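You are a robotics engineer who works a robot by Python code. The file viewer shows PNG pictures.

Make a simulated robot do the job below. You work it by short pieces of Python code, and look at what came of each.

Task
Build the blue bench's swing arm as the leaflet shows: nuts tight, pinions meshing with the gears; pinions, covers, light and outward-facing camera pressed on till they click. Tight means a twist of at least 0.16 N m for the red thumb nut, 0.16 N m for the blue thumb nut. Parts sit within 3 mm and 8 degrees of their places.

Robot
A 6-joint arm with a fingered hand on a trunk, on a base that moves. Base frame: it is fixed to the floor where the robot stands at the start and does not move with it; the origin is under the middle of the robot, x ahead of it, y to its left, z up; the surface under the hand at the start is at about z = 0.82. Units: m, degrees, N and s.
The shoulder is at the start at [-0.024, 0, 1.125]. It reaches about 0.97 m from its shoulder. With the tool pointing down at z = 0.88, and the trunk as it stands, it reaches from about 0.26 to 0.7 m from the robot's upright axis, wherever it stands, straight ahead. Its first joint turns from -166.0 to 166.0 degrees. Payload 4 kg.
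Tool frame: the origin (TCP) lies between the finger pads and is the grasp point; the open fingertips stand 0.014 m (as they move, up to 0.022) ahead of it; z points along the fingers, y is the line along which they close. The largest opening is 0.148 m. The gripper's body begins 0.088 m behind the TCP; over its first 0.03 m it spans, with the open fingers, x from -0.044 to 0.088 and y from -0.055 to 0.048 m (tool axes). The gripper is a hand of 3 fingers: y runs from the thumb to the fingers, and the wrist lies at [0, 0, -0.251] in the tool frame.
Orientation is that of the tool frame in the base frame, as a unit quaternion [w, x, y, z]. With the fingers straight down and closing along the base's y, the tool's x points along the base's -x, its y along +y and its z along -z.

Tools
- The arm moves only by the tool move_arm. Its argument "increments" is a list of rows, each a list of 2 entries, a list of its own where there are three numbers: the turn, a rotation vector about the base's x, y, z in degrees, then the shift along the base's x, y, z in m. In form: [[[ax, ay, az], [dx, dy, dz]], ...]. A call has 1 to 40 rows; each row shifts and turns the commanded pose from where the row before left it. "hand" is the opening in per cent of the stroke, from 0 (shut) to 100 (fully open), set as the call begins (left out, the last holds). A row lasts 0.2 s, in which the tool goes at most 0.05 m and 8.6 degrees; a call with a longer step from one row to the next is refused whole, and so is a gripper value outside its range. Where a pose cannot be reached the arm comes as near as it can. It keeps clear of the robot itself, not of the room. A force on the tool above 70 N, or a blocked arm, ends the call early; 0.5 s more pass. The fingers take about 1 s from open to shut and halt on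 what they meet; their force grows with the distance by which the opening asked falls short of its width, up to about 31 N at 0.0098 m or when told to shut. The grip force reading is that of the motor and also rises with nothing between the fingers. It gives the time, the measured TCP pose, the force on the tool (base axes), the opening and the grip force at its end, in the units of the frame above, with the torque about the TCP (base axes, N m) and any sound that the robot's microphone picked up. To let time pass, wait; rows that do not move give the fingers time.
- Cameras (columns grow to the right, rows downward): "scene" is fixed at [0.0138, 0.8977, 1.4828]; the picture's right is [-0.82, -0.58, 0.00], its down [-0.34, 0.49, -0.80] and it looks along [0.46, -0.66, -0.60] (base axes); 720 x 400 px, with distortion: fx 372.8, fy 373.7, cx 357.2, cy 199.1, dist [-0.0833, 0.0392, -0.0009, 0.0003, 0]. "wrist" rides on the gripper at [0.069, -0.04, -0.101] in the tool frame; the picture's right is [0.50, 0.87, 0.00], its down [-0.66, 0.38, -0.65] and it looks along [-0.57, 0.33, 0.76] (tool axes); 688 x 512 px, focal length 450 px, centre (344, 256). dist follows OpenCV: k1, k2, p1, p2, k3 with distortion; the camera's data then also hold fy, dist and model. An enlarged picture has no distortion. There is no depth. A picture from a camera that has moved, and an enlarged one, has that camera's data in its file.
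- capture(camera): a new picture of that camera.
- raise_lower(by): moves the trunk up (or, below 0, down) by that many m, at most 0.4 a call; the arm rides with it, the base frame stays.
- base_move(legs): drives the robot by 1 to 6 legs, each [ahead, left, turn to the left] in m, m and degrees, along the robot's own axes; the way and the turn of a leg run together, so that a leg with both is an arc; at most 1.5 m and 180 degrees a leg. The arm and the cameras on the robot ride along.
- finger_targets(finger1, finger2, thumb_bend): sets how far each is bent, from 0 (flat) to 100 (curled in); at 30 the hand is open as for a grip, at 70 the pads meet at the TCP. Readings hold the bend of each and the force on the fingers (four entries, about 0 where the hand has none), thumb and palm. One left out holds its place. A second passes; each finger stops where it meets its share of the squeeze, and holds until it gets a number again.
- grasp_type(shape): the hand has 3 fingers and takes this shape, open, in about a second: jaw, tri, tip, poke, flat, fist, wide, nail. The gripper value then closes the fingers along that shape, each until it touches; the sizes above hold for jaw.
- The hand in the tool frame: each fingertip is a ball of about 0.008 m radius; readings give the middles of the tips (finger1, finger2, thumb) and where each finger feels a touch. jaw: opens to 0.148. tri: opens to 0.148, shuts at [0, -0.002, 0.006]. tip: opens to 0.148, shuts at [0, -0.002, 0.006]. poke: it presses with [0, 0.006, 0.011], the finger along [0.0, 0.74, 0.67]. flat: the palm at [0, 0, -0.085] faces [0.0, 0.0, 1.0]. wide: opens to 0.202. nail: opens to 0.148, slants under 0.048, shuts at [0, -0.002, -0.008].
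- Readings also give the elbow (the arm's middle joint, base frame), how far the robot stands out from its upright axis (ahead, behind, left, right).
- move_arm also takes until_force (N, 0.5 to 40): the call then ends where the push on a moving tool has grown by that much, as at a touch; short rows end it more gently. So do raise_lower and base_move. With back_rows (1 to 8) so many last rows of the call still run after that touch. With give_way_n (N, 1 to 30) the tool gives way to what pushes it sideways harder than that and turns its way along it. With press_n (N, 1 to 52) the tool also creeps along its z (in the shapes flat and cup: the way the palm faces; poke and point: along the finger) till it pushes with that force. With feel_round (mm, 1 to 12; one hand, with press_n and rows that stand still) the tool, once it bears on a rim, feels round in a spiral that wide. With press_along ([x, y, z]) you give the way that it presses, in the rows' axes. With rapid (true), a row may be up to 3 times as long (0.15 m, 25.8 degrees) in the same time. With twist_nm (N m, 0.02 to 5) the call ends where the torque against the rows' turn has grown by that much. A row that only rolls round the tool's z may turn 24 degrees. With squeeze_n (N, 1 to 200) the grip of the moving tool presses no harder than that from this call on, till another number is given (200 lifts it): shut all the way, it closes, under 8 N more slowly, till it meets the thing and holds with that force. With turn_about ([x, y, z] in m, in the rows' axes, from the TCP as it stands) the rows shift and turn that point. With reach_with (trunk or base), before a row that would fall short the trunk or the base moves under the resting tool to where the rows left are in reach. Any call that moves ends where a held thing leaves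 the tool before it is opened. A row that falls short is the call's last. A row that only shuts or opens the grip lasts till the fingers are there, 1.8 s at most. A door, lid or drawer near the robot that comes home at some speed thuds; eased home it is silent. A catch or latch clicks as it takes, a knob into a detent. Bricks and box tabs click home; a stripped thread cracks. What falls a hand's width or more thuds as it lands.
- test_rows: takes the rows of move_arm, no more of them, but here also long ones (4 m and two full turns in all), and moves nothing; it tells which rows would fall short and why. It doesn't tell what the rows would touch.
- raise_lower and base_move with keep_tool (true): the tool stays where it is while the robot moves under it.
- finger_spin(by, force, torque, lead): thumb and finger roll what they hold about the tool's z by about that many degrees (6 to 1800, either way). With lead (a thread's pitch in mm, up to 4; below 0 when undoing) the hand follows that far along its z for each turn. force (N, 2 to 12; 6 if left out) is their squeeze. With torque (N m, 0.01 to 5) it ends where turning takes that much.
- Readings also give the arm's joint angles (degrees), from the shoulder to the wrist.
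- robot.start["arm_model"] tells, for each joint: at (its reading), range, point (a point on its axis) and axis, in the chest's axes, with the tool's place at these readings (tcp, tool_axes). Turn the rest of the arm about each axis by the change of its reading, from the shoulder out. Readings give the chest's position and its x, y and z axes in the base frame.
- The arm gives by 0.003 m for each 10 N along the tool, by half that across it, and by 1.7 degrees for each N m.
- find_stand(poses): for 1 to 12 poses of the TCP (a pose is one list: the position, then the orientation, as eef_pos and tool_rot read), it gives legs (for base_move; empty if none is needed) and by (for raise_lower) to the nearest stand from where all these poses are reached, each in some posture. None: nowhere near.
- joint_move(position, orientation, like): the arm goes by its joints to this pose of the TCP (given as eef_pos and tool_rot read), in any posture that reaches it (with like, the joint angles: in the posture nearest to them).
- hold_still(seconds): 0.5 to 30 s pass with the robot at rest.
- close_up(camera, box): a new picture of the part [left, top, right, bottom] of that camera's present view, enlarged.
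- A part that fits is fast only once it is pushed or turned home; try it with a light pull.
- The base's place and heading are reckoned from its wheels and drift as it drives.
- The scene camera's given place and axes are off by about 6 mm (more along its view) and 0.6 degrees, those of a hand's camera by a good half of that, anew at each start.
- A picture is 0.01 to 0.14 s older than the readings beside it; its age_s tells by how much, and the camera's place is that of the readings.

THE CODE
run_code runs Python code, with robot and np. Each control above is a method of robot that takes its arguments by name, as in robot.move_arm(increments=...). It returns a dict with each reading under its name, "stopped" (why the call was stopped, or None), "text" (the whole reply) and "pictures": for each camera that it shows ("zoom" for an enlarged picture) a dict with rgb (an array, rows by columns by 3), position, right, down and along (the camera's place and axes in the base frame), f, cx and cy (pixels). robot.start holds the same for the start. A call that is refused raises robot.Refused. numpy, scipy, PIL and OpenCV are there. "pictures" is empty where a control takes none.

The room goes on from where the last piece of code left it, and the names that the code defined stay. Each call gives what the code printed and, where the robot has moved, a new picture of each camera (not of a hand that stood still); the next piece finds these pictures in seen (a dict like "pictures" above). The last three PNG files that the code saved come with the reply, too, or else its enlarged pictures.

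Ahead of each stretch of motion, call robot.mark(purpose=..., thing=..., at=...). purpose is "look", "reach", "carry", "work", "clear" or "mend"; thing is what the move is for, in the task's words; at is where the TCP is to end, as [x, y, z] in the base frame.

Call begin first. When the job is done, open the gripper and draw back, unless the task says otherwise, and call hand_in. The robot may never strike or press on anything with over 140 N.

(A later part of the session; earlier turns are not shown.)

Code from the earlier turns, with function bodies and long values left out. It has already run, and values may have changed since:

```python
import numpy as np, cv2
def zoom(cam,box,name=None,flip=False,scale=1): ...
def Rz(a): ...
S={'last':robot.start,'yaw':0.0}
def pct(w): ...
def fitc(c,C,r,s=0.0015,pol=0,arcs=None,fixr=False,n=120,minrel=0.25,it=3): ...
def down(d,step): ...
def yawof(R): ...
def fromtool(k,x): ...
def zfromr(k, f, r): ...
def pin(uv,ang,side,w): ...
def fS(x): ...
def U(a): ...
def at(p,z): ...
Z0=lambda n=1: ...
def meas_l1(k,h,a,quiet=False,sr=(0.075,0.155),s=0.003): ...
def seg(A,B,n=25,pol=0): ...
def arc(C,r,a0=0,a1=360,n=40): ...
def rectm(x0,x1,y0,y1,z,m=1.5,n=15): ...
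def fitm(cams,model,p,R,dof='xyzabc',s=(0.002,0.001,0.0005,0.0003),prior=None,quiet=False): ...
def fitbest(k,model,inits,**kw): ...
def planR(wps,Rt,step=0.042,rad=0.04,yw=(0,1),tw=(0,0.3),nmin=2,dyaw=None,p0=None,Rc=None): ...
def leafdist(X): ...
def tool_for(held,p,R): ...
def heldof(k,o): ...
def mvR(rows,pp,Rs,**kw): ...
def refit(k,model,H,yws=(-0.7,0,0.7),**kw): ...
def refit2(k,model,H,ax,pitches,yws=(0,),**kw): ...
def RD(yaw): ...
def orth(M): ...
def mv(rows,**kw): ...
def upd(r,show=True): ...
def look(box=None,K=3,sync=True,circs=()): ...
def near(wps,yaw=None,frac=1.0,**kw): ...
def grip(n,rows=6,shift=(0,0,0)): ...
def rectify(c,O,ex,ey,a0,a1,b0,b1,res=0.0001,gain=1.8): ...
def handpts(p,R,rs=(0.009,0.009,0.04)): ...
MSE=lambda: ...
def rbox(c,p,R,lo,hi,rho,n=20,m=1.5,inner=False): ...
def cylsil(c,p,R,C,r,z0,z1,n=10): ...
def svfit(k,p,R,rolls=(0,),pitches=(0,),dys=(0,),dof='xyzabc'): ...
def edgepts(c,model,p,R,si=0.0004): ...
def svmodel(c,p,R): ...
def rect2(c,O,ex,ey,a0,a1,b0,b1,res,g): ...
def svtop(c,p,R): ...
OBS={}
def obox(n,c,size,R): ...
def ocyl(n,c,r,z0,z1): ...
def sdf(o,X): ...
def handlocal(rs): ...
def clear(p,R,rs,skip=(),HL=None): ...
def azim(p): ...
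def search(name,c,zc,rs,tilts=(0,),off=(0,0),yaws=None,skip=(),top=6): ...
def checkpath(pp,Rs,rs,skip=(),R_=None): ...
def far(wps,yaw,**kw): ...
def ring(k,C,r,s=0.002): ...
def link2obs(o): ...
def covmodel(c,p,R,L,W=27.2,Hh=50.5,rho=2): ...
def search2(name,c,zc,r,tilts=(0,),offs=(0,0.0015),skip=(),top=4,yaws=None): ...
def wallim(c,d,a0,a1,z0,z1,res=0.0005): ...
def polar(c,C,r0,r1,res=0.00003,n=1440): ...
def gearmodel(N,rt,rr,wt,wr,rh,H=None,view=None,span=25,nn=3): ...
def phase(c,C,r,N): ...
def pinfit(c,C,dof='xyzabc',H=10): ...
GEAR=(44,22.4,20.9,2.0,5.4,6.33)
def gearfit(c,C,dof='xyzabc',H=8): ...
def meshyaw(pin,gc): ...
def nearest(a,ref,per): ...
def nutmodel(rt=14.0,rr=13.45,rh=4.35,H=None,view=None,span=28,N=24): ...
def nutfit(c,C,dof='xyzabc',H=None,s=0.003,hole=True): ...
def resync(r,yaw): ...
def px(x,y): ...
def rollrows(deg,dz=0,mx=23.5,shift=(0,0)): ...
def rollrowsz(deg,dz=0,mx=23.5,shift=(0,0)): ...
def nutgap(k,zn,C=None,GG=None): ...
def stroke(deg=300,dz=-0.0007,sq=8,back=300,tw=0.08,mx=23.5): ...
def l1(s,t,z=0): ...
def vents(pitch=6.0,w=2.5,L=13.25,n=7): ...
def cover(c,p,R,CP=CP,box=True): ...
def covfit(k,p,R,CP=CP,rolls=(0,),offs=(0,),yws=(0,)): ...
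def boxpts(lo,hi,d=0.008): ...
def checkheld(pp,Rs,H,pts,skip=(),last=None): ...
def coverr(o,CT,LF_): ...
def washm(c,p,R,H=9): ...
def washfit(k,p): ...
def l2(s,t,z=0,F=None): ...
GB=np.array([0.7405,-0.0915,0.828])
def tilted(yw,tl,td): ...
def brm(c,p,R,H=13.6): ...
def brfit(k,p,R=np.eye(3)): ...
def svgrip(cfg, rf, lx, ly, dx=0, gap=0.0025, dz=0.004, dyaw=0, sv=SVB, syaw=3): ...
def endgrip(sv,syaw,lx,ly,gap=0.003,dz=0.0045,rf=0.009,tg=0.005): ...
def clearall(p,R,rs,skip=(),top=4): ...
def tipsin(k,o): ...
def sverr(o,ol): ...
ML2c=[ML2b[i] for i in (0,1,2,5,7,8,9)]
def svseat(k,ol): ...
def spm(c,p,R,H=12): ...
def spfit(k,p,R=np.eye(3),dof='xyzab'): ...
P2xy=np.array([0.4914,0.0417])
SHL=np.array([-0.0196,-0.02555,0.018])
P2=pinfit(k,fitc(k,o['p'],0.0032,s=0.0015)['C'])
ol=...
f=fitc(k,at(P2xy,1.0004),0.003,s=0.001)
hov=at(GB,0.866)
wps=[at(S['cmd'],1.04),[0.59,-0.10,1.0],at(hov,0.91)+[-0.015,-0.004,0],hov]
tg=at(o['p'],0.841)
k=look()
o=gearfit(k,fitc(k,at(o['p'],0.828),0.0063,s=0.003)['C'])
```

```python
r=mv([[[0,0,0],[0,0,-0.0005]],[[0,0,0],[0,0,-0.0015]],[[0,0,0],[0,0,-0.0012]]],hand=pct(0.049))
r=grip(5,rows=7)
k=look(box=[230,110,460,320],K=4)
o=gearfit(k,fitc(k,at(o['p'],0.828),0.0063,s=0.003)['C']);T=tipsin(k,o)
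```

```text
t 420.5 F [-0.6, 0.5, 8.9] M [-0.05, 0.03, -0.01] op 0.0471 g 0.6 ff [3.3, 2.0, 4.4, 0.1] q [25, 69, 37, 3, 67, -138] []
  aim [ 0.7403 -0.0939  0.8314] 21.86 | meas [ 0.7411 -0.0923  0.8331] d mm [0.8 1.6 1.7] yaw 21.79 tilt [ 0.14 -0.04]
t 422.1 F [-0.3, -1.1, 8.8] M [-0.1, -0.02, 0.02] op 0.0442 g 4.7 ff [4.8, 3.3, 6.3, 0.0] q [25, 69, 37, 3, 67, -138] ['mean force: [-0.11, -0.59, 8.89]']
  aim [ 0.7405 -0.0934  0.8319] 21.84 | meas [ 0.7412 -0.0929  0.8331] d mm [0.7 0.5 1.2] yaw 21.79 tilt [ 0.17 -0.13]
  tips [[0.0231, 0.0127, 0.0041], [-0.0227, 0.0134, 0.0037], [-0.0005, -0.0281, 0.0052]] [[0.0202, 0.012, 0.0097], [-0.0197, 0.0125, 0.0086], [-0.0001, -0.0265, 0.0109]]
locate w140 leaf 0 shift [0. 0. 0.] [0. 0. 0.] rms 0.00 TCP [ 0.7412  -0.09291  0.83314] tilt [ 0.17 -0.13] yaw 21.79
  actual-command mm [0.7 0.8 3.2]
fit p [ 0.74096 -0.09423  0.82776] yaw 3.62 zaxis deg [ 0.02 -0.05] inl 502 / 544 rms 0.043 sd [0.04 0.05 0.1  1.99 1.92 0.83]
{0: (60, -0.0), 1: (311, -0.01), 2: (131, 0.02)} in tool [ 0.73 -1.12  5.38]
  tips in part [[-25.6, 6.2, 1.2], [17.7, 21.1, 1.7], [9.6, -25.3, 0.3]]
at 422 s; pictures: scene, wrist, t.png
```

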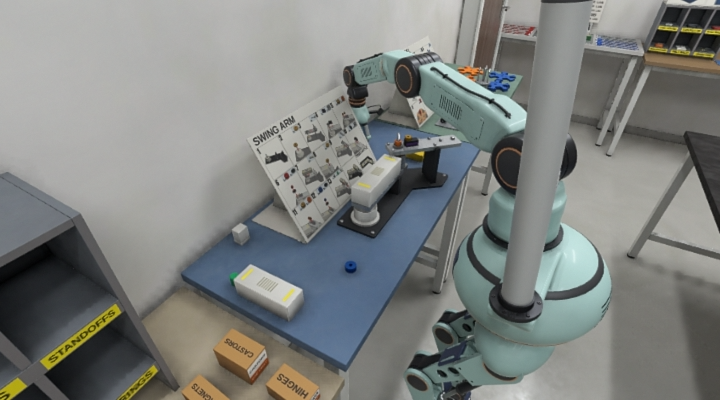

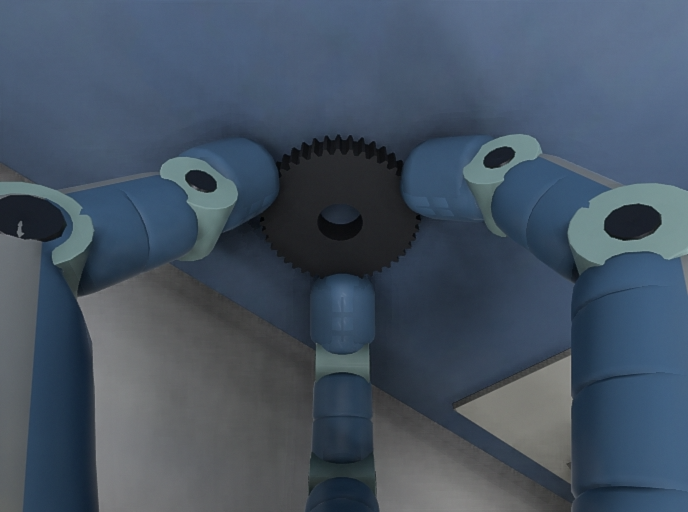

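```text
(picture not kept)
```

```python
robot.mark(purpose='carry',thing='gear',at=[0.4913,0.0417,0.991])
r=mv([[[0,0,0],[0,0,d]] for d in (0.002,0.002,0.003,0.004,0.004)]);print(r['fingertips'],r.get('touch'))
k=look(box=[230,110,460,320],K=4)
o=gearfit(k,fitc(k,fromtool(k,[0.0007,-0.0011,0.0068]),0.0063,s=0.003)['C']);T=tipsin(k,o)
```

```text
t 423.5 F [0.7, 0.2, 0.0] M [0.01, -0.01, -0.01] op 0.0429 g 5.6 ff [2.5, 2.2, 2.5, 0.0] q [25, 67, 38, 4, 68, -138] []
  aim [ 0.7412 -0.0929  0.8481] 21.79 | meas [ 0.7414 -0.0946  0.845 ] d mm [ 0.2 -1.7 -3.1] yaw 21.80 tilt [0.09 0.05]
[[0.0227, 0.0124, 0.0053], [-0.0231, 0.0142, 0.0054], [-0.0001, -0.0267, 0.0056]] [[0.0182, 0.01, 0.0069], [-0.0179, 0.0113, 0.0057], [-0.0006, -0.0204, 0.0057]]
locate w141 leaf 0 shift [0. 0. 0.] [0. 0. 0.] rms 0.00 TCP [ 0.74139 -0.09458  0.84502] tilt [0.09 0.05] yaw 21.80
  actual-command mm [ 0.7 -1.1 -0.9]
fit p [ 0.74106 -0.0959   0.83901] yaw 4.27 zaxis deg [-1.15 -0.16] inl 490 / 544 rms 0.041 sd [0.04 0.05 0.1  1.96 1.96 0.82]
{0: (60, 0.0), 1: (299, -0.01), 2: (131, 0.01)} in tool [ 0.8  -1.11  6.  ]
  tips in part [[-24.9, 6.3, 1.2], [18.2, 21.8, 0.3], [8.6, -24.1, 0.3]]
at 424 s; pictures: scene, wrist, t.png
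```

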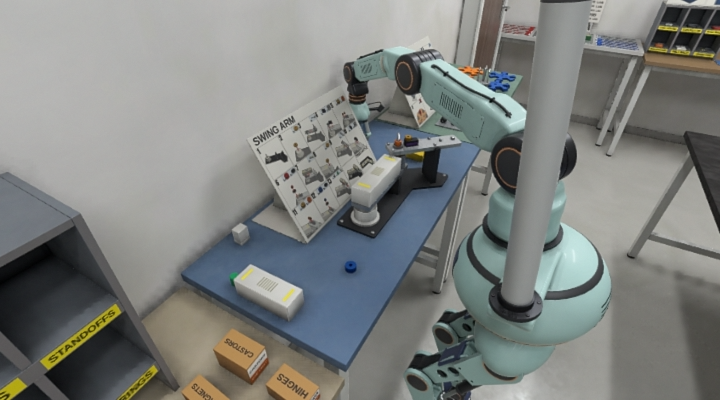

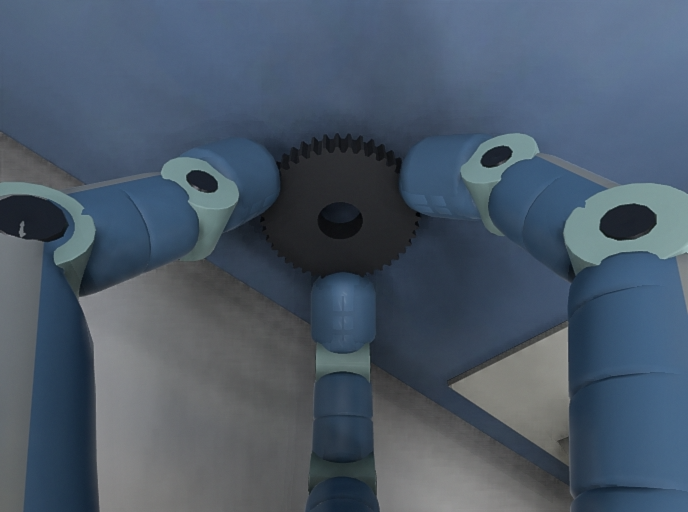

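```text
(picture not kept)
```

```python
H=heldof(k,o);OBS.pop('gearB');P2xy=np.array([0.4912,0.0417])
gy=nearest(meshyaw(P2,P2xy),o['yaw'],360/44);print(gy,o['yaw'])
pt,Rt=tool_for(H,at(P2xy,1.0145),Rz(gy));print(pt,yawof(Rt),np.degrees(Rt[:2,2]))
wps=[at(S['cmd'],0.89)+[-0.008,0,0],[0.60,-0.10,1.0],at(pt,1.038)+[0.012,-0.012,0],pt]
r=far(wps,yawof(Rt),Rt=Rt,rs=0.028,step=0.028,rad=0.03,tw=(0.3,0.8),yw=(0.25,0.85),need=0.006)
k=look()
o=gearfit(k,fitc(k,fromtool(k,H['p']),0.0063,s=0.002)['C'])
pf=pinfit(k,fitc(k,P2['p'],0.0032,s=0.0015)['C'],dof='xyzc')
print((o['p']-at(P2xy,1.0004))*1e3,'phase err',o['yaw']-nearest(meshyaw(pf,P2xy),o['yaw'],360/44))
```

```text
8.163606084419882 4.272048612325848
[0.4915537  0.04306793 1.02049137] 25.68871930294867 [-1.05195601 -0.17712553]
  path clearance ((0.0154, 'post2', 'f2'), 19) of 19 rows; end (0.0154, 'post2', 'f2')
t 427.6 F [-0.7, 0.3, -0.7] M [0.01, -0.03, 0.0] op 0.0429 g 4.9 ff [2.6, 2.2, 2.8, 0.0] q [23, 10, 115, 3, 50, -140] []
  aim [0.4916 0.0431 1.0205] 25.58 | meas [0.4905 0.0425 1.0219] d mm [-1.1 -0.6  1.4] yaw 25.55 tilt [-1.24 -0.31]
locate w142 leaf 154 shift [ 0.51  0.36 -0.86] [ 0.07  0.12 -0.06] rms 0.23 TCP [0.49096 0.04287 1.02102] tilt [-1.35 -0.25] yaw 25.49
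  actual-command mm [-0.6 -0.2  0.5]
fit p [0.49115 0.04146 1.0148 ] yaw -0.95 zaxis deg [ 0.98 -0.22] inl 482 / 544 rms 0.043 sd [0.05 0.07 0.12 2.23 2.17 0.83]
{0: (60, -0.0), 1: (294, -0.01), 2: (128, 0.02)} in tool [ 0.29 -1.39  6.23]
fit p [0.47227 0.01671 0.98511] yaw -3.27 zaxis deg [0. 0.] inl 283 / 286 rms 0.037 sd [0.05 0.08 0.33 1.93]
{0: (60, -0.03), 1: (159, -0.0), 2: (64, -0.0)} in tool [ 27.29 -15.8   36.46]
[-0.04720642 -0.23901971 14.39600098] phase err -1.5923517203533486
at 428 s; pictures: scene, wrist, t.png
```

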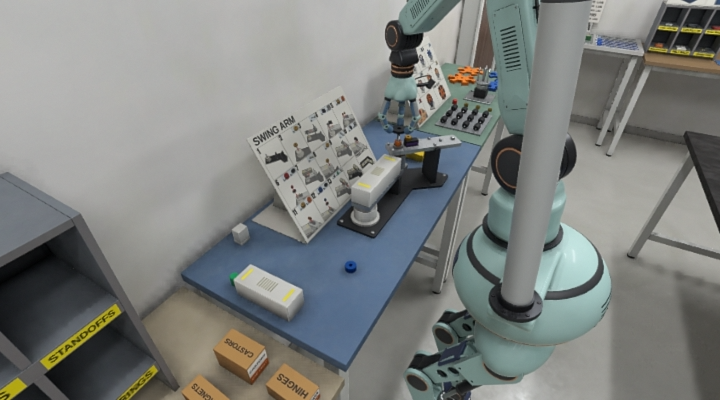

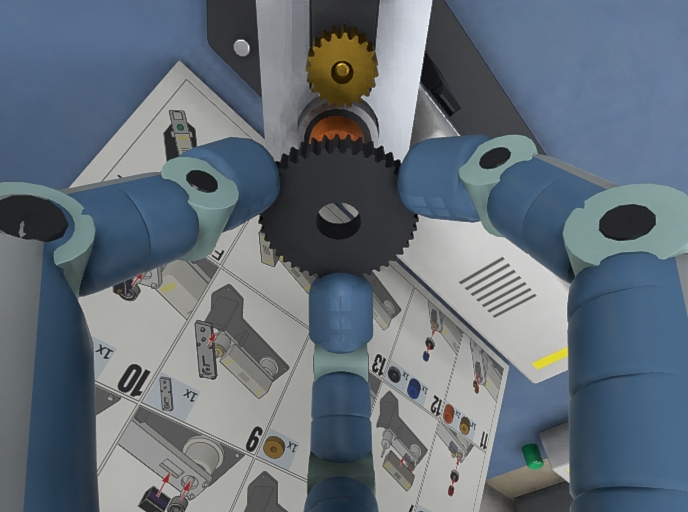

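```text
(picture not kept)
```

```python
H=heldof(k,o);P2=pf
gy=nearest(meshyaw(P2,P2xy),o['yaw'],360/44)
pt,Rt=tool_for(H,at(P2xy,0.9957)-[0.0002,0,0],Rz(gy))
r=near([pt],Rt=Rt,step=0.005,tw=(0,0.6),yw=(0,0.6),until_force=2)
k=look()
o=gearfit(k,fitc(k,fromtool(k,H['p']),0.0063,s=0.002)['C'])
pf=pinfit(k,fitc(k,P2['p'],0.0032,s=0.0015)['C'],dof='xyzc')
f=fitc(k,at(P2xy,1.0004),0.003,s=0.001);print('post tip',f['C'],f['r'],f['n'])
print((o['p']-at(P2xy,1.0004))*1e3,'phase err',o['yaw']-nearest(meshyaw(pf,P2xy),o['yaw'],360/44))
zoom('wrist',[285,60,400,200],'a.png');None
```

```text
t 429.1 F [0.3, 0.4, -0.3] M [-0.02, -0.01, 0.04] op 0.0426 g 5.1 ff [2.3, 2.1, 2.6, 0.0] q [23, 11, 118, 4, 45, -142] []
  aim [0.4907 0.0431 1.0019] 27.08 | meas [0.4901 0.0448 1.0008] d mm [-0.6  1.7 -1.1] yaw 27.23 tilt [-0.14 -0.46]
locate w143 leaf 131 shift [1.42 0.1  0.64] [0.04 0.01 0.08] rms 0.22 TCP [0.49149 0.0449  1.00148] tilt [-0.14 -0.43] yaw 27.31
  actual-command mm [ 0.4  1.6 -0.1]
fit p [0.49152 0.04318 0.99526] yaw 1.84 zaxis deg [-0.02  0.02] inl 486 / 544 rms 0.048 sd [0.04 0.06 0.11 2.18 2.23 0.88]
{0: (58, 0.01), 1: (298, -0.0), 2: (130, 0.01)} in tool [ 0.72 -1.5   6.23]
fit p [0.4722  0.01659 0.98546] yaw -3.25 zaxis deg [0. 0.] inl 286 / 286 rms 0.038 sd [0.06 0.09 0.3  1.84]
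{0: (60, -0.02), 1: (160, -0.01), 2: (66, 0.01)} in tool [ 30.04 -16.22  16.28]
post tip [0.49109409 0.04106209 1.0004    ] 0.0029626810947307926 94
[ 0.32383482  1.48419856 -5.13602011] phase err 1.1625906585166956
at 429 s; pictures: scene, wrist, t.png, a.png
```

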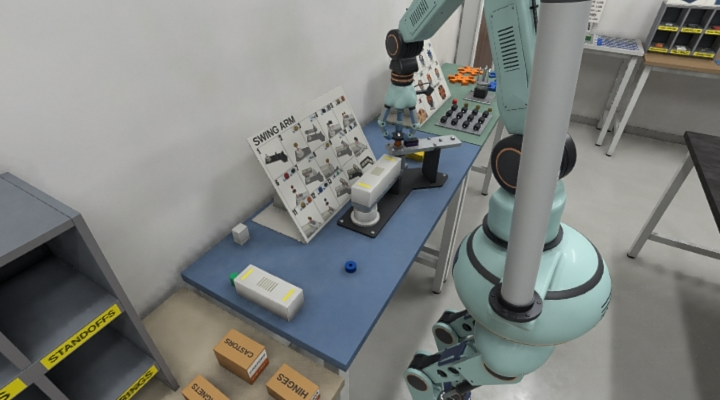

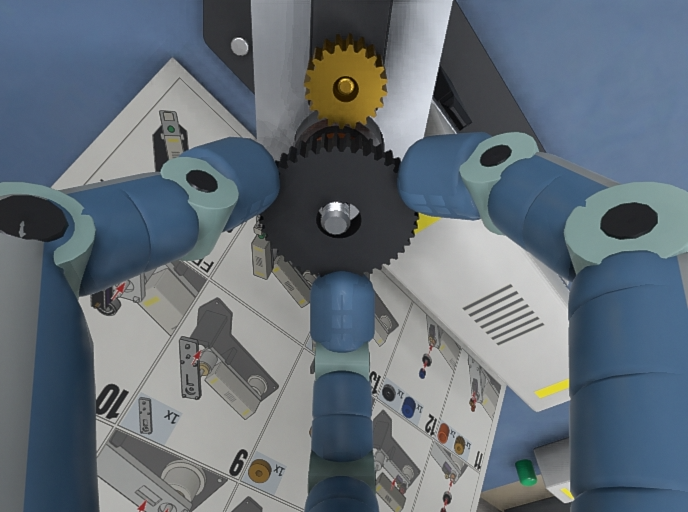

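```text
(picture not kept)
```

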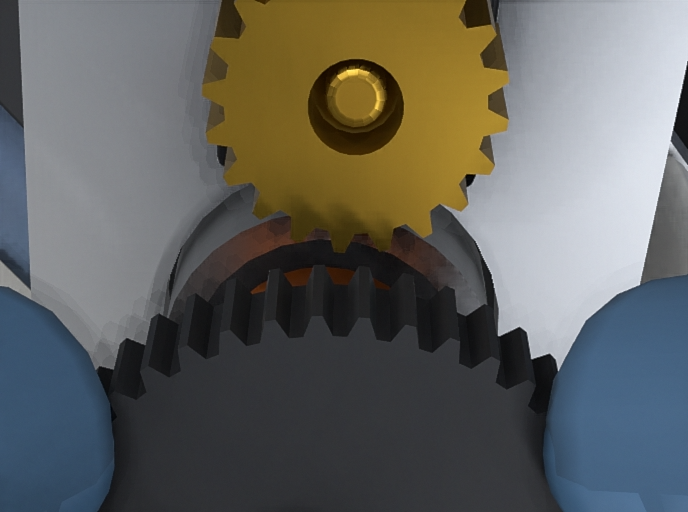

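```python
H=heldof(k,o);P2=pf;P2xy=np.array([0.4912,0.0414])
print(o['yaw']-nearest(meshyaw(pf,P2xy),o['yaw'],360/44))
r=mv([[[0,0,-0.6],[-0.0002,-0.0012,-0.0005]]]+Z0(1)+down(0.004,0.001),until_force=2)
k=look()
o=gearfit(k,fitc(k,fromtool(k,H['p']),0.0063,s=0.002)['C'])
pf=pinfit(k,fitc(k,P2['p'],0.0032,s=0.0015)['C'],dof='xyzc')
print((o['p']-at(P2xy,0.9842))*1e3,'phase err',o['yaw']-nearest(meshyaw(pf,o['p']),o['yaw'],360/44))
zoom('wrist',[285,60,400,200],'a.png');None
```

```text
1.645288096634705
t 430.7 F [-0.6, 0.7, -0.5] M [-0.04, 0.01, 0.01] op 0.0426 g 5.2 ff [2.3, 2.1, 2.6, 0.0] q [23, 11, 118, 4, 44, -142] []
  aim [0.4913 0.0437 0.997 ] 26.71 | meas [0.4897 0.0407 0.9962] d mm [-1.6 -3.  -0.7] yaw 26.82 tilt [-0.16 -0.44]
locate w144 leaf 143 shift [ 1.18  1.32 -0.32] [ 0.02  0.02 -0.01] rms 0.23 TCP [0.49089 0.04199 0.99593] tilt [-0.17 -0.43] yaw 26.81
  actual-command mm [-0.1 -0.6 -1.1]
fit p [0.49086 0.04021 0.98981] yaw 1.32 zaxis deg [0.03 0.08] inl 487 / 544 rms 0.054 sd [0.05 0.07 0.12 2.19 2.31 0.88]
{0: (57, 0.02), 1: (301, -0.0), 2: (129, 0.0)} in tool [ 0.79 -1.54  6.13]
fit p [0.47217 0.01658 0.98554] yaw -3.26 zaxis deg [0. 0.] inl 283 / 286 rms 0.039 sd [0.06 0.09 0.27 1.96]
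{0: (60, -0.02), 1: (158, -0.01), 2: (65, 0.01)} in tool [ 28.1  -14.18  10.64]
[-0.33634528 -1.18560473  5.61268259] phase err 2.433852279044275
at 431 s; pictures: scene, wrist, t.png, a.png
```

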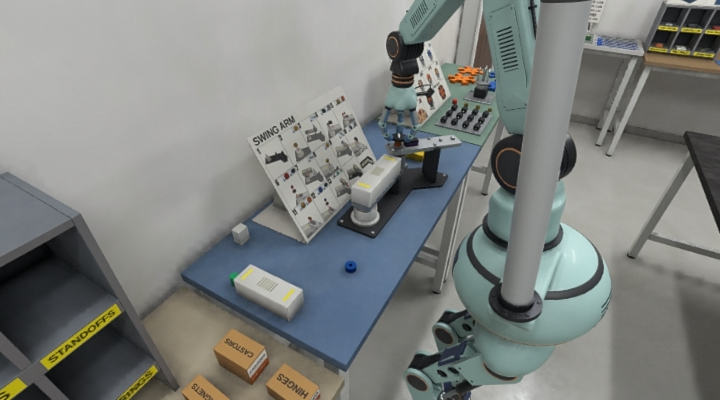

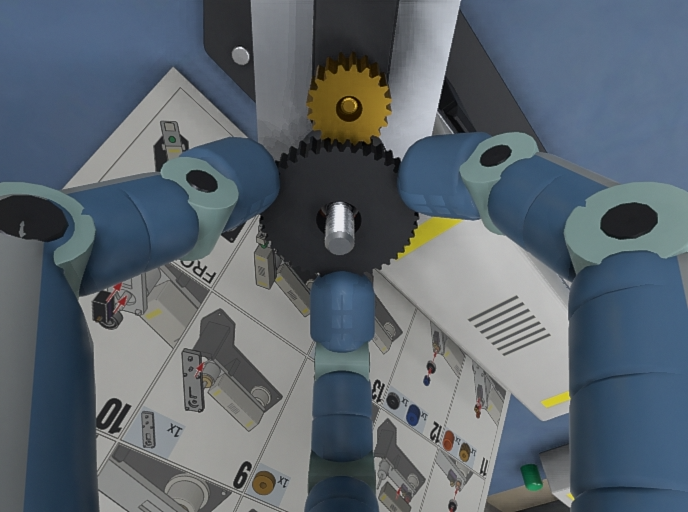

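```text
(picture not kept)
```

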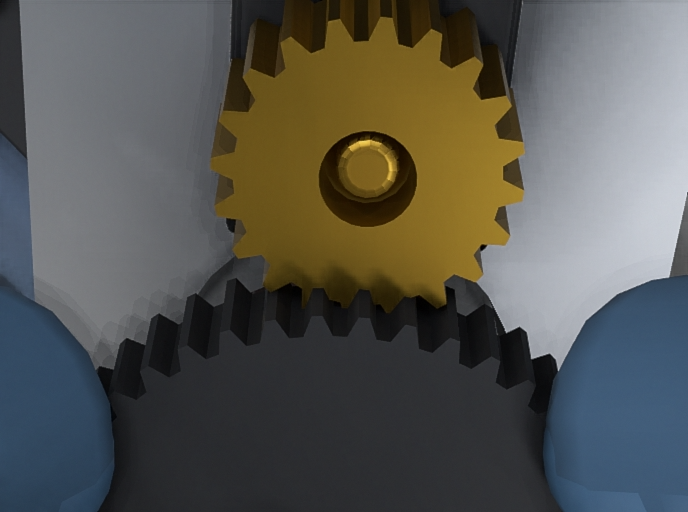

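```python
H=heldof(k,o)
r=mv([[[0,0,-1.0],[0.0001,0.0005,-0.0005]]]+down(0.009,0.0012),until_force=3)
k=look()
o=gearfit(k,fitc(k,fromtool(k,H['p']),0.0063,s=0.002)['C'])
pf=pinfit(k,fitc(k,P2['p'],0.0032,s=0.0015)['C'],dof='xyzc')
print((o['p']-at(P2xy,0.9842))*1e3,'below pinion top',(pf['p'][2]-o['p'][2])*1e3,'phase err',o['yaw']-nearest(meshyaw(pf,o['p']),o['yaw'],360/44))
zoom('wrist',[285,60,400,200],'a.png');None
```

```text
t 433.0 F [1.0, 0.8, 1.6] M [0.01, -0.04, -0.03] op 0.0421 g 5.2 ff [2.9, 2.9, 3.2, 0.0] q [23, 12, 118, 4, 43, -141] ["stopped in row 9: the force on the tool changed by as much as was asked; the commanded pose now lies on the row's line, as far along as the tool got"]
  aim [0.491  0.0425 0.9864] 25.81 | meas [0.4899 0.043  0.9906] d mm [-1.1  0.5  4.2] yaw 25.85 tilt [-0.13 -0.49]
locate w145 leaf 134 shift [ 1.24 -0.11 -0.61] [ 0.06  0.04 -0.04] rms 0.28 TCP [0.49115 0.04289 0.99001] tilt [-0.17 -0.43] yaw 25.82
  actual-command mm [ 1.2 -0.1 -0.6]
fit p [0.49163 0.04129 0.98407] yaw -1.04 zaxis deg [0.03 0.16] inl 407 / 544 rms 0.051 sd [0.05 0.07 0.13 2.32 2.34 1.  ]
{0: (56, 0.01), 1: (297, -0.0), 2: (54, 0.01)} in tool [ 0.23 -1.62  5.95]
fit p [0.47218 0.01657 0.98554] yaw -3.26 zaxis deg [0. 0.] inl 285 / 286 rms 0.034 sd [0.06 0.09 0.25 1.82]
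{0: (60, -0.02), 1: (160, -0.01), 2: (65, 0.01)} in tool [ 28.51 -15.4    4.72]
[ 0.42965423 -0.10786615 -0.12583389] below pinion top 1.4701169685945592 phase err -0.135488978059771
at 433 s; pictures: scene, wrist, t.png, a.png
```

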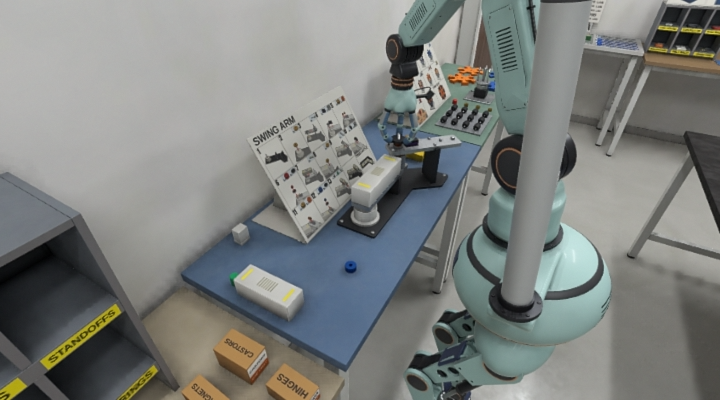

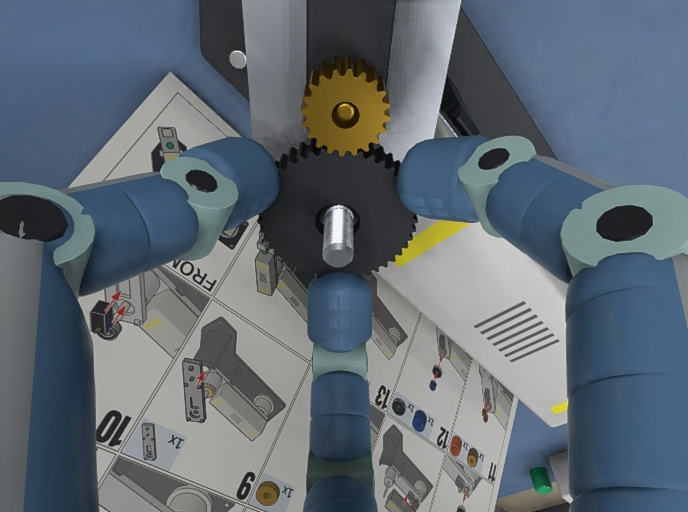

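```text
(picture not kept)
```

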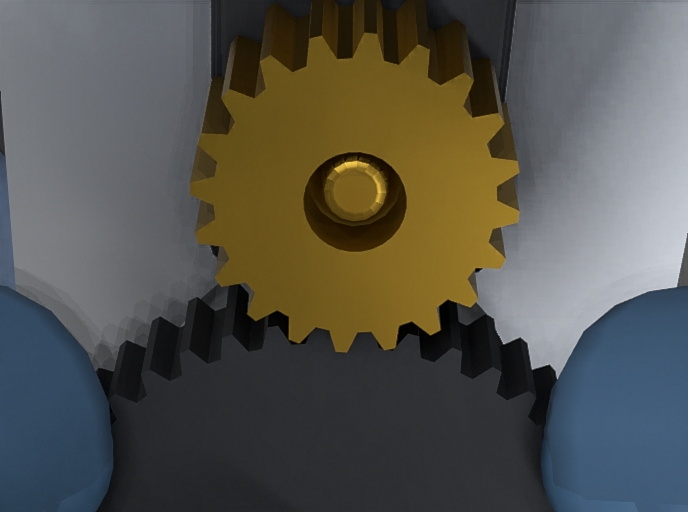

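```python
G2=o;P2=pf;ocyl('gear2',P2xy,0.0226,0.976,0.9842)
BLUE=np.array([0.3863,0.4124,0.834])
robot.mark(purpose='clear',thing='gear on post 2',at=[0.491,0.043,1.035])
r=mv(Z0(2)+[[[0,0,0],[0,0,d]] for d in (0.004,0.012)],hand=pct(0.054))
hov=at(BLUE,0.872)
robot.mark(purpose='reach',thing='blue thumb nut',at=[0.3863,0.4124,0.837])
wps=[at(S['cmd'],1.04),[0.40,0.22,1.02],at(hov,0.93)-[0,0.02,0],hov]
print(clearall(at(BLUE,0.837),RD(38),[0.03]*3,('blue',)))
r=far(wps,38,rs=0.033,step=0.04,rad=0.03,yw=(0.2,0.8),hand=pct(0.044),need=0.005)
k=look()
o=nutfit(k,BLUE)
```

```text
t 434.8 F [0.0, -0.3, 1.1] M [-0.03, 0.02, -0.03] op 0.0543 g 0.0 ff [0.0, 0.0, 0.0, 0.1] q [23, 10, 117, 4, 46, -141] []
  aim [0.4911 0.0429 1.006 ] 25.82 | meas [0.4903 0.0421 1.0062] d mm [-0.8 -0.8  0.2] yaw 25.82 tilt [-0.1  -0.52]
[(81.8, 'cover2', 'f1'), (85.6, 'cover1', 'cam'), (87.4, 'hub1', 'f2'), (92.4, 'link1', 'f2')]
  path clearance ((0.011, 'gear2', 'f2'), 1) of 16 rows; end (0.0284, 'blue', 'f0')
t 438.5 F [-0.4, 1.0, -0.4] M [0.0, -0.01, 0.01] op 0.043 g 0.0 ff [0.0, 0.0, 0.0, 0.0] q [-36, 22, 133, -14, 19, -78] []
  aim [0.3863 0.4124 0.872 ] 37.97 | meas [0.3867 0.4118 0.8706] d mm [ 0.4 -0.6 -1.4] yaw 37.76 tilt [ 0.11 -0.08]
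locate w146 leaf 0 shift [0. 0. 0.] [0. 0. 0.] rms 0.00 TCP [0.38673 0.41185 0.87061] tilt [ 0.11 -0.08] yaw 37.76
  actual-command mm [ 0.4 -0.6 -1.4]
fit p [0.38744 0.41218 0.83275] yaw -0.77 zaxis deg [-0.1   0.01] inl 348 / 348 rms 0.022 sd [0.03 0.06 0.12 2.77 3.4  2.33]
{0: (60, 0.0), 1: (192, -0.0), 2: (96, 0.0)} in tool [-0.74 -0.08 37.86] axis in tool [ 0.04 -0.06]
at 438 s; pictures: scene, wrist, t.png
```

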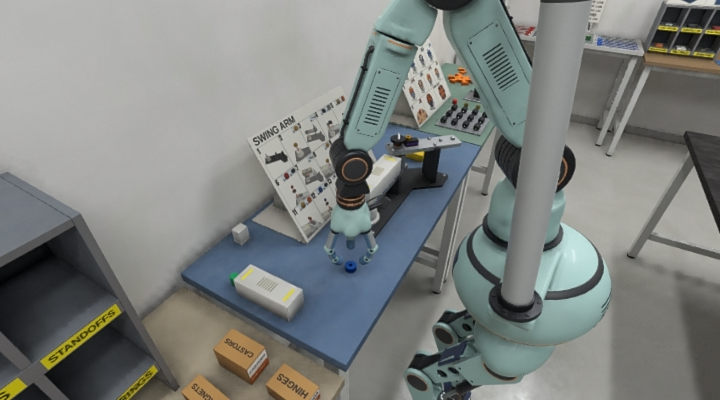

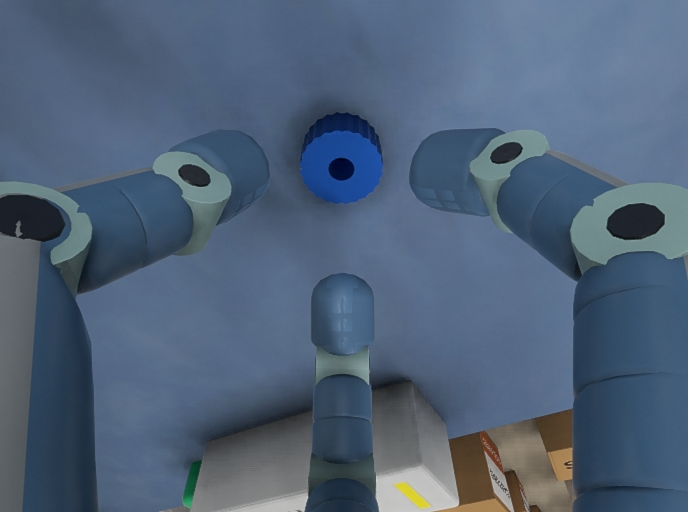

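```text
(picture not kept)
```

```python
tg=o['p']+[0,0,0.0036]
r=near([tg+[0,0,0.015],tg],yaw=38,step=0.012,rad=0.005,until_force=4)
k=look(box=[230,120,460,330],K=4)
o=nutfit(k,o['p']);e=o['p']+[0,0,0.0034]-k['Tp'];print(e*1e3)
assert np.abs(e).max()<0.004
r=grip(10,shift=tuple(e*0.6))
k=look(box=[230,120,460,330],K=4)
o=nutfit(k,fromtool(k,[0,0.001,0.0025]))
```

```text
t 440.2 F [0.2, -1.0, -0.5] M [-0.01, 0.0, -0.04] op 0.043 g 0.2 ff [0.0, 0.1, 0.0, 0.0] q [-36, 28, 133, -19, 14, -73] []
  aim [0.3874 0.4122 0.8363] 38.0 | meas [0.3857 0.4138 0.8379] d mm [-1.7  1.6  1.5] yaw 37.76 tilt [ 0.14 -0.07]
locate w147 leaf 0 shift [0. 0. 0.] [0. 0. 0.] rms 0.00 TCP [0.3857  0.41376 0.83789] tilt [ 0.14 -0.07] yaw 37.76
  actual-command mm [-1.4  1.2  0.6]
fit p [0.38585 0.41348 0.83394] yaw -0.68 zaxis deg [-0.09  0.01] inl 347 / 348 rms 0.022 sd [0.03 0.06 0.09 2.4  2.96 2.34]
{0: (60, -0.02), 1: (191, 0.0), 2: (96, -0.0)} in tool [ 0.06 -0.3   3.95] axis in tool [-0.   -0.09]
[ 0.14848132 -0.27795407 -0.54585763]
t 442.5 F [-0.4, 0.0, -0.6] M [-0.01, 0.02, 0.02] op 0.0221 g 10.0 ff [8.9, 9.6, 8.8, 0.0] q [-36, 28, 133, -19, 14, -73] ['mean force: [-0.07, -0.05, -0.26]']
  aim [0.3858 0.4136 0.8376] 37.76 | meas [0.3869 0.4132 0.8376] d mm [ 1.1 -0.4  0.1] yaw 37.77 tilt [ 0.17 -0.11]
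  tips [[0.0158, 0.0089, 0.0051], [-0.0166, 0.0099, 0.006], [0.0004, -0.0176, 0.0062]] [[0.0114, 0.0085, 0.0044], [-0.0124, 0.0069, 0.0065], [-0.0002, -0.0123, 0.0062]]
locate w148 leaf 0 shift [0. 0. 0.] [0. 0. 0.] rms 0.00 TCP [0.38694 0.41319 0.83765] tilt [ 0.17 -0.11] yaw 37.77
  actual-command mm [0.1 0.4 0.5]
fit p [0.38647 0.4141  0.83455] yaw 0.56 zaxis deg [0.37 1.28] inl 320 / 348 rms 0.036 sd [0.03 0.07 0.1  2.59 3.3  2.36]
{0: (60, -0.02), 1: (164, 0.0), 2: (96, -0.0)} in tool [-0.19  1.02  3.09] axis in tool [-1.14  0.59]
at 443 s; pictures: scene, wrist, t.png
```

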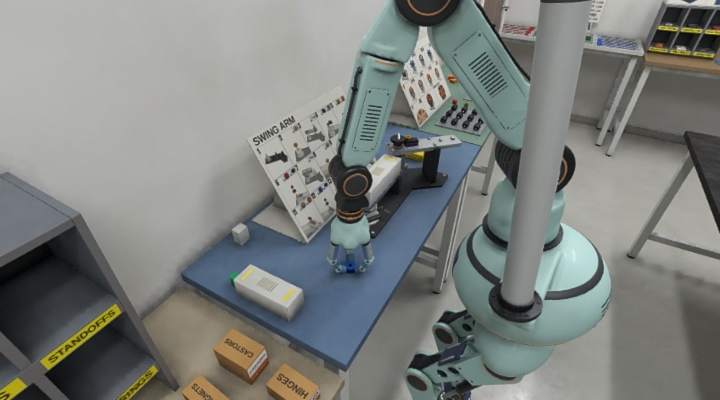

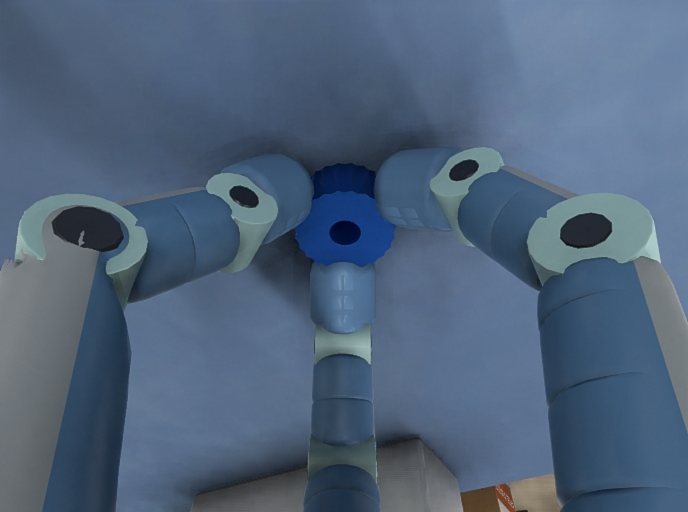

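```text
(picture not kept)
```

```python
H=heldof(k,o);OBS.pop('blue')
Rt=RD(38);pt=at(P2xy,1.020)-Rt@H['p']
wps=[at(S['cmd'],0.90),[0.40,0.30,1.0],[0.46,0.10,1.042],at(pt,1.04),pt]
robot.mark(purpose='carry',thing='blue thumb nut',at=[float(pt[0]),float(pt[1]),1.006])
r=far(wps,38,rs=0.02,step=0.038,rad=0.03,need=0.006)
k=look()
o=nutfit(k,fromtool(k,H['p']),s=0.002)
vv=np.degrees(np.arctan2(*(k['p']-G2['p'])[1::-1]))-G2['yaw']
og=fitbest(k,gearmodel(*GEAR,H=8,view=vv,span=40),[(G2['p'],Rz(G2['yaw']+a)) for a in (-2,0,2)],dof='xyzc',s=(0.001,0.0005,0.0003,0.0002))
print((o['p']-at(P2xy,1.0004))*1e3,(o['p']-og['p'])*1e3)
```

```text
path clearance ((0.0123, 'post2', 'f1'), 18) of 18 rows; end (0.0123, 'post2', 'f1')
t 446.4 F [-0.1, -0.2, 0.4] M [0.0, 0.02, -0.02] op 0.0224 g 10.2 ff [8.1, 11.2, 9.0, 0.1] q [24, 9, 115, 4, 49, -154] []
  aim [0.4917 0.0405 1.0231] 37.8 | meas [0.4913 0.0404 1.0247] d mm [-0.3 -0.1  1.6] yaw 37.82 tilt [-0.23  0.11]
locate w149 leaf 117 shift [ 1.44  0.51 -1.39] [0.09 0.1  0.04] rms 0.25 TCP [0.49277 0.04086 1.02326] tilt [-0.33  0.2 ] yaw 37.85
  actual-command mm [1.1 0.4 0.2]
fit p [0.49256 0.04201 1.02011] yaw -0.61 zaxis deg [0.81 0.68] inl 330 / 348 rms 0.038 sd [0.04 0.08 0.12 3.03 3.44 2.58]
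{0: (60, -0.01), 1: (174, 0.0), 2: (96, 0.0)} in tool [-0.54  1.01  3.15] axis in tool [-0.92  0.4 ]
fit p [0.49165 0.04122 0.98427] yaw -0.82 zaxis deg [0. 0.] inl 313 / 632 rms 0.049 sd [0.04 0.07 0.17 1.29]
[ 1.36043605  0.60911691 19.71368079] [ 0.90665044  0.78650686 35.84117023]
at 446 s; pictures: scene, wrist, t.png
```

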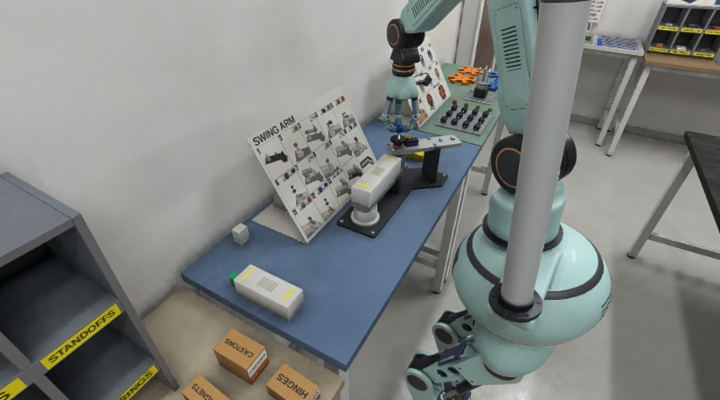

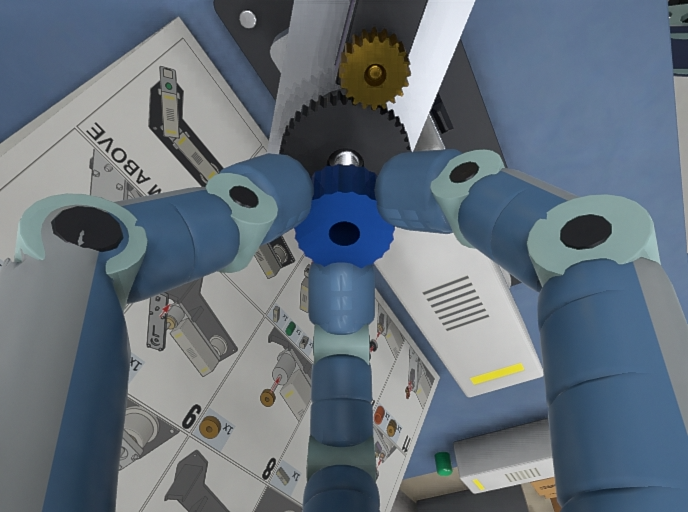

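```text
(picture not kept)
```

```python
H=heldof(k,o)
r=mv([[[0.2,-0.3,0],[-0.0005,-0.0002,-0.002]]]+down(0.018,0.002),until_force=4)
k=look()
o=nutfit(k,fromtool(k,H['p']),hole=False)
print((o['p']-at(P2xy,0.9842+0.014))*1e3)
```

```text
t 449.1 F [-0.4, 0.6, 0.9] M [-0.01, -0.04, -0.03] op 0.0228 g 9.9 ff [8.2, 11.6, 9.3, 0.0] q [24, 11, 117, 5, 46, -155] ["stopped in row 10: the force on the tool changed by as much as was asked; the commanded pose now lies on the row's line, as far along as the tool got"]
  aim [0.4923 0.0407 1.0033] 37.85 | meas [0.4911 0.0392 1.0062] d mm [-1.2 -1.4  3. ] yaw 37.76 tilt [0.23 0.38]
locate w150 leaf 117 shift [ 0.83  1.24 -0.46] [0.04 0.08 0.05] rms 0.23 TCP [0.49194 0.04047 1.00576] tilt [0.15 0.42] yaw 37.81
  actual-command mm [ 0.8  1.2 -0.5]
fit p [0.4917  0.04152 1.00295] yaw -0.88 zaxis deg [ 0.   -0.02] inl 327 / 348 rms 0.037 sd [0.03 0.07 0.11 2.69 3.39 2.67]
{0: (60, -0.03), 1: (171, 0.01), 2: (96, -0.0)} in tool [-0.44  0.96  2.81] axis in tool [-0.37  0.22]
[0.50480582 0.12296747 4.75390608]
at 449 s; pictures: scene, wrist, t.png
```

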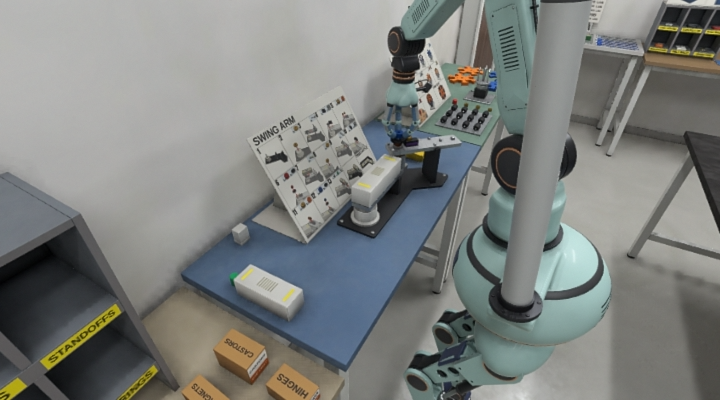

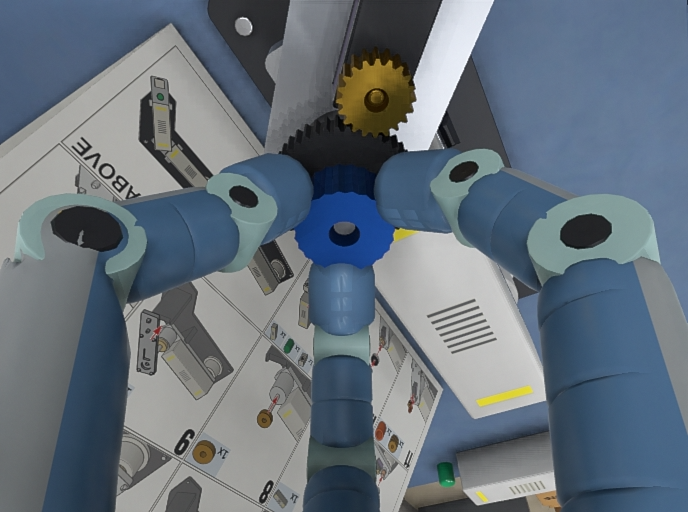

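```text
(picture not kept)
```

```python
robot.mark(purpose='work',thing='blue thumb nut',at=[0.4915,0.0413,1.0015])
off=(o['p']-k['Tp'])*[1,1,0]
r=mv(rollrowsz(-310,-0.0013),twist_nm=0.08,turn_about=[float(x) for x in off])
S['cmd']=S['pc'].copy()
k=look(box=[200,60,490,300])
o,og=nutgap(k,1.002,P2xy,G2)
```

```text
t 452.4 F [1.1, 2.1, 2.8] M [0.01, -0.02, 0.0] op 0.0229 g 9.8 ff [7.7, 11.3, 8.5, 0.0] q [24, 11, 117, 5, 46, 155] []
  aim [0.4919 0.0405 1.0045] -272.19 | meas [0.492  0.0394 1.0048] d mm [ 0.  -1.1  0.4] yaw -272.36 tilt [0.11 0.45]
locate w151 leaf 0 shift [0. 0. 0.] [0. 0. 0.] rms 0.00 TCP [0.49196 0.03936 1.00485] tilt [0.11 0.45] yaw -272.36
  actual-command mm [ 0.6 -0.2  0.1]
fit p [0.49123 0.04015 1.00254] yaw 4.80 zaxis deg [ 0.07 -0.03] inl 336 / 348 rms 0.035 sd [0.04 0.07 0.1  2.77 3.22 2.58]
{0: (60, -0.02), 1: (180, 0.0), 2: (96, -0.0)} in tool [-0.75  0.77  2.31] axis in tool [-0.43 -0.15]
fit p [0.49171 0.03979 0.98471] yaw -1.11 zaxis deg [0. 0.] inl 325 / 632 rms 0.053 sd [0.04 0.08 0.17 1.73]
GAP mm 3.83
at 452 s; pictures: scene, wrist, t.png, a.png
```

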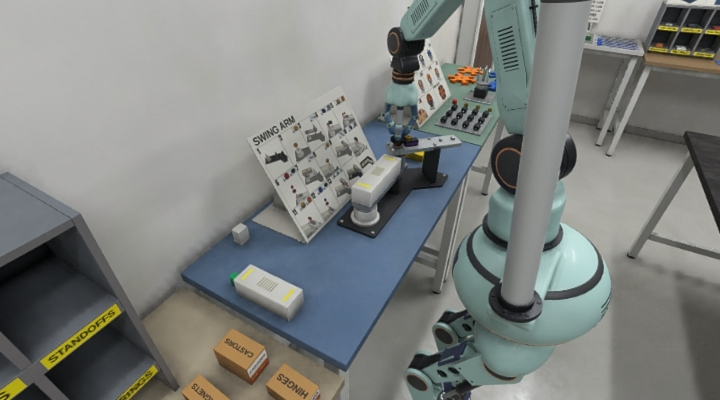

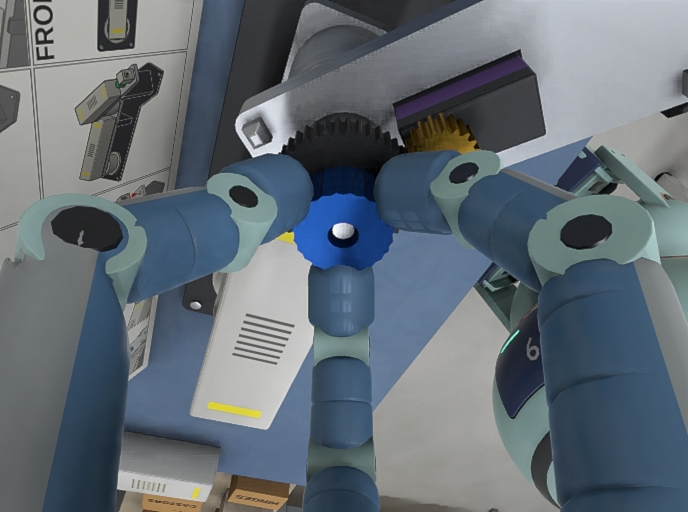

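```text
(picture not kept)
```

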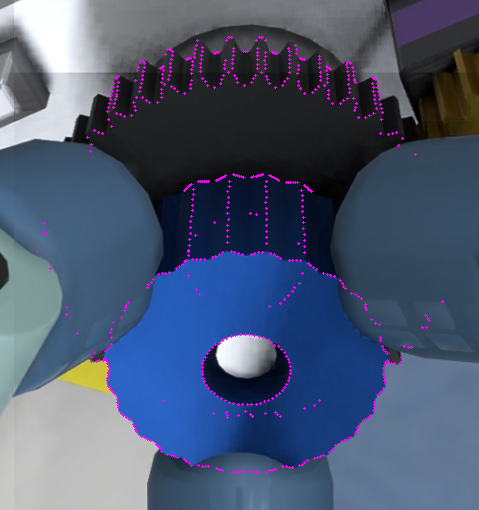

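```python
for i in range(3):
    mv(Z0(2)+rollrowsz(310,0.0003 if i==0 else 0,shift=(-0.0004,0.0005) if i==0 else (0,0)),hand=pct(0.037))
    grip(8,rows=5)
    r=mv(rollrowsz(-310,-0.0008),twist_nm=0.08)
    if r['stopped']: break
k=look(box=[200,60,490,300])
o,og=nutgap(k,0.999,P2xy,G2)
print('TCP over gear',(k['Tp'][2]-og['p'][2])*1e3)
```

```text
t 456.8 F [-0.3, -0.4, -0.5] M [0.0, 0.04, 0.02] op 0.0376 g 0.1 ff [0.0, 0.1, 0.0, 0.1] q [24, 11, 116, 5, 46, -155] []
  aim [0.4916 0.0399 1.0051] 37.64 | meas [0.4925 0.0396 1.0048] d mm [ 0.9 -0.3 -0.3] yaw 38.31 tilt [-0.05  0.24]
t 458.5 F [0.1, 0.9, 0.7] M [0.02, -0.01, 0.02] op 0.0247 g 5.9 ff [4.6, 5.2, 3.9, 0.0] q [24, 11, 117, 5, 46, -155] ['mean force: [-0.11, 0.09, 0.14]']
  aim [0.4925 0.0396 1.0048] 38.31 | meas [0.4929 0.0402 1.0048] d mm [0.4 0.6 0. ] yaw 38.06 tilt [0.01 0.33]
  tips [[0.0188, 0.0097, 0.005], [-0.0164, 0.0106, 0.0061], [-0.0003, -0.0167, 0.0045]] [[0.0116, 0.0086, 0.0052], [-0.0115, 0.0058, 0.0061], [-0.0009, -0.0123, 0.0047]]
t 462.0 F [-0.2, 1.0, -0.3] M [0.0, -0.01, 0.06] op 0.0243 g 7.8 ff [6.4, 7.7, 6.8, 0.0] q [24, 11, 116, 4, 46, 156] []
  aim [0.4926 0.0398 1.004 ] -271.76 | meas [0.4921 0.0406 1.0026] d mm [-0.5  0.9 -1.4] yaw -272.11 tilt [-0.23  0.3 ]
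t 466.4 F [0.8, -0.2, 0.5] M [0.01, 0.01, 0.0] op 0.0356 g 0.1 ff [0.1, 0.0, 0.0, 0.0] q [24, 11, 117, 5, 45, -155] []
  aim [0.4921 0.0406 1.0026] 37.89 | meas [0.4921 0.0397 1.0029] d mm [ 0.1 -0.9  0.3] yaw 38.04 tilt [0.21 0.36]
t 468.5 F [-1.5, -0.8, -0.9] M [0.01, -0.03, 0.01] op 0.0202 g 7.8 ff [7.1, 6.9, 6.1, 0.0] q [24, 11, 117, 5, 45, -155] ['mean force: [-0.48, -0.29, 0.21]']
  aim [0.4921 0.0397 1.0029] 38.04 | meas [0.4919 0.0396 1.0025] d mm [-0.2 -0.1 -0.4] yaw 38.06 tilt [0.19 0.36]
  tips [[0.0169, 0.0091, 0.0061], [-0.0174, 0.0099, 0.0069], [0.0009, -0.0171, 0.0062]] [[0.0117, 0.0078, 0.0055], [-0.0123, 0.0068, 0.0061], [-0.001, -0.0112, 0.0062]]
t 472.1 F [0.8, -0.1, -0.2] M [0.03, 0.04, 0.02] op 0.021 g 8.1 ff [8.0, 8.5, 6.9, 0.0] q [24, 11, 116, 5, 46, 155] []
  aim [0.4921 0.0397 1.002 ] -271.95 | meas [0.4927 0.0383 1.0009] d mm [ 0.6 -1.4 -1.1] yaw -272.12 tilt [-0.08  0.59]
t 476.5 F [0.2, 0.4, -0.9] M [-0.02, 0.01, 0.02] op 0.0361 g 0.0 ff [0.0, 0.0, 0.0, 0.0] q [24, 11, 117, 5, 45, -155] []
  aim [0.4927 0.0383 1.0009] 37.88 | meas [0.4923 0.04   1.0003] d mm [-0.4  1.7 -0.6] yaw 38.10 tilt [0.16 0.06]
t 478.5 F [-1.8, 1.2, 0.4] M [0.03, 0.03, 0.0] op 0.0209 g 8.0 ff [8.0, 7.8, 6.7, 0.1] q [24, 11, 117, 4, 45, -154] ['mean force: [-0.64, 0.44, 0.22]']
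  aim [0.4923 0.04   1.0003] 38.1 | meas [0.4918 0.0401 1.0006] d mm [-0.5  0.1  0.3] yaw 37.84 tilt [0.18 0.11]
  tips [[0.0163, 0.0104, 0.0051], [-0.016, 0.0106, 0.0058], [0.0001, -0.0186, 0.0066]] [[0.0133, 0.0068, 0.0068], [-0.0115, 0.0062, 0.0064], [0.0001, -0.0128, 0.0058]]
t 482.0 F [-1.3, 0.4, 0.0] M [0.05, 0.0, 0.0] op 0.0205 g 8.1 ff [7.4, 7.6, 7.3, 0.0] q [24, 11, 117, 5, 45, 155] []
  aim [0.4922 0.0401 0.9996] -271.98 | meas [0.4921 0.0395 0.9997] d mm [-0.  -0.6  0.1] yaw -271.85 tilt [-0.19  0.43]
locate w152 leaf 0 shift [0. 0. 0.] [0. 0. 0.] rms 0.00 TCP [0.49215 0.0395  0.99972] tilt [-0.19  0.43] yaw -271.85
  actual-command mm [ 1.  -0.5 -3. ]
fit p [0.49206 0.03977 0.9987 ] yaw 2.21 zaxis deg [-0.02 -0.  ] inl 345 / 348 rms 0.030 sd [0.04 0.07 0.11 2.67 3.31 2.84]
{0: (60, -0.0), 1: (189, -0.0), 2: (96, 0.01)} in tool [-0.26  0.1   1.02] axis in tool [-0.42  0.22]
fit p [0.49263 0.03899 0.98396] yaw -1.56 zaxis deg [0. 0.] inl 334 / 632 rms 0.051 sd [0.04 0.07 0.13 1.49]
GAP mm 0.74
TCP over gear 15.759063325623712
at 482 s; pictures: scene, wrist, t.png, a.png
```

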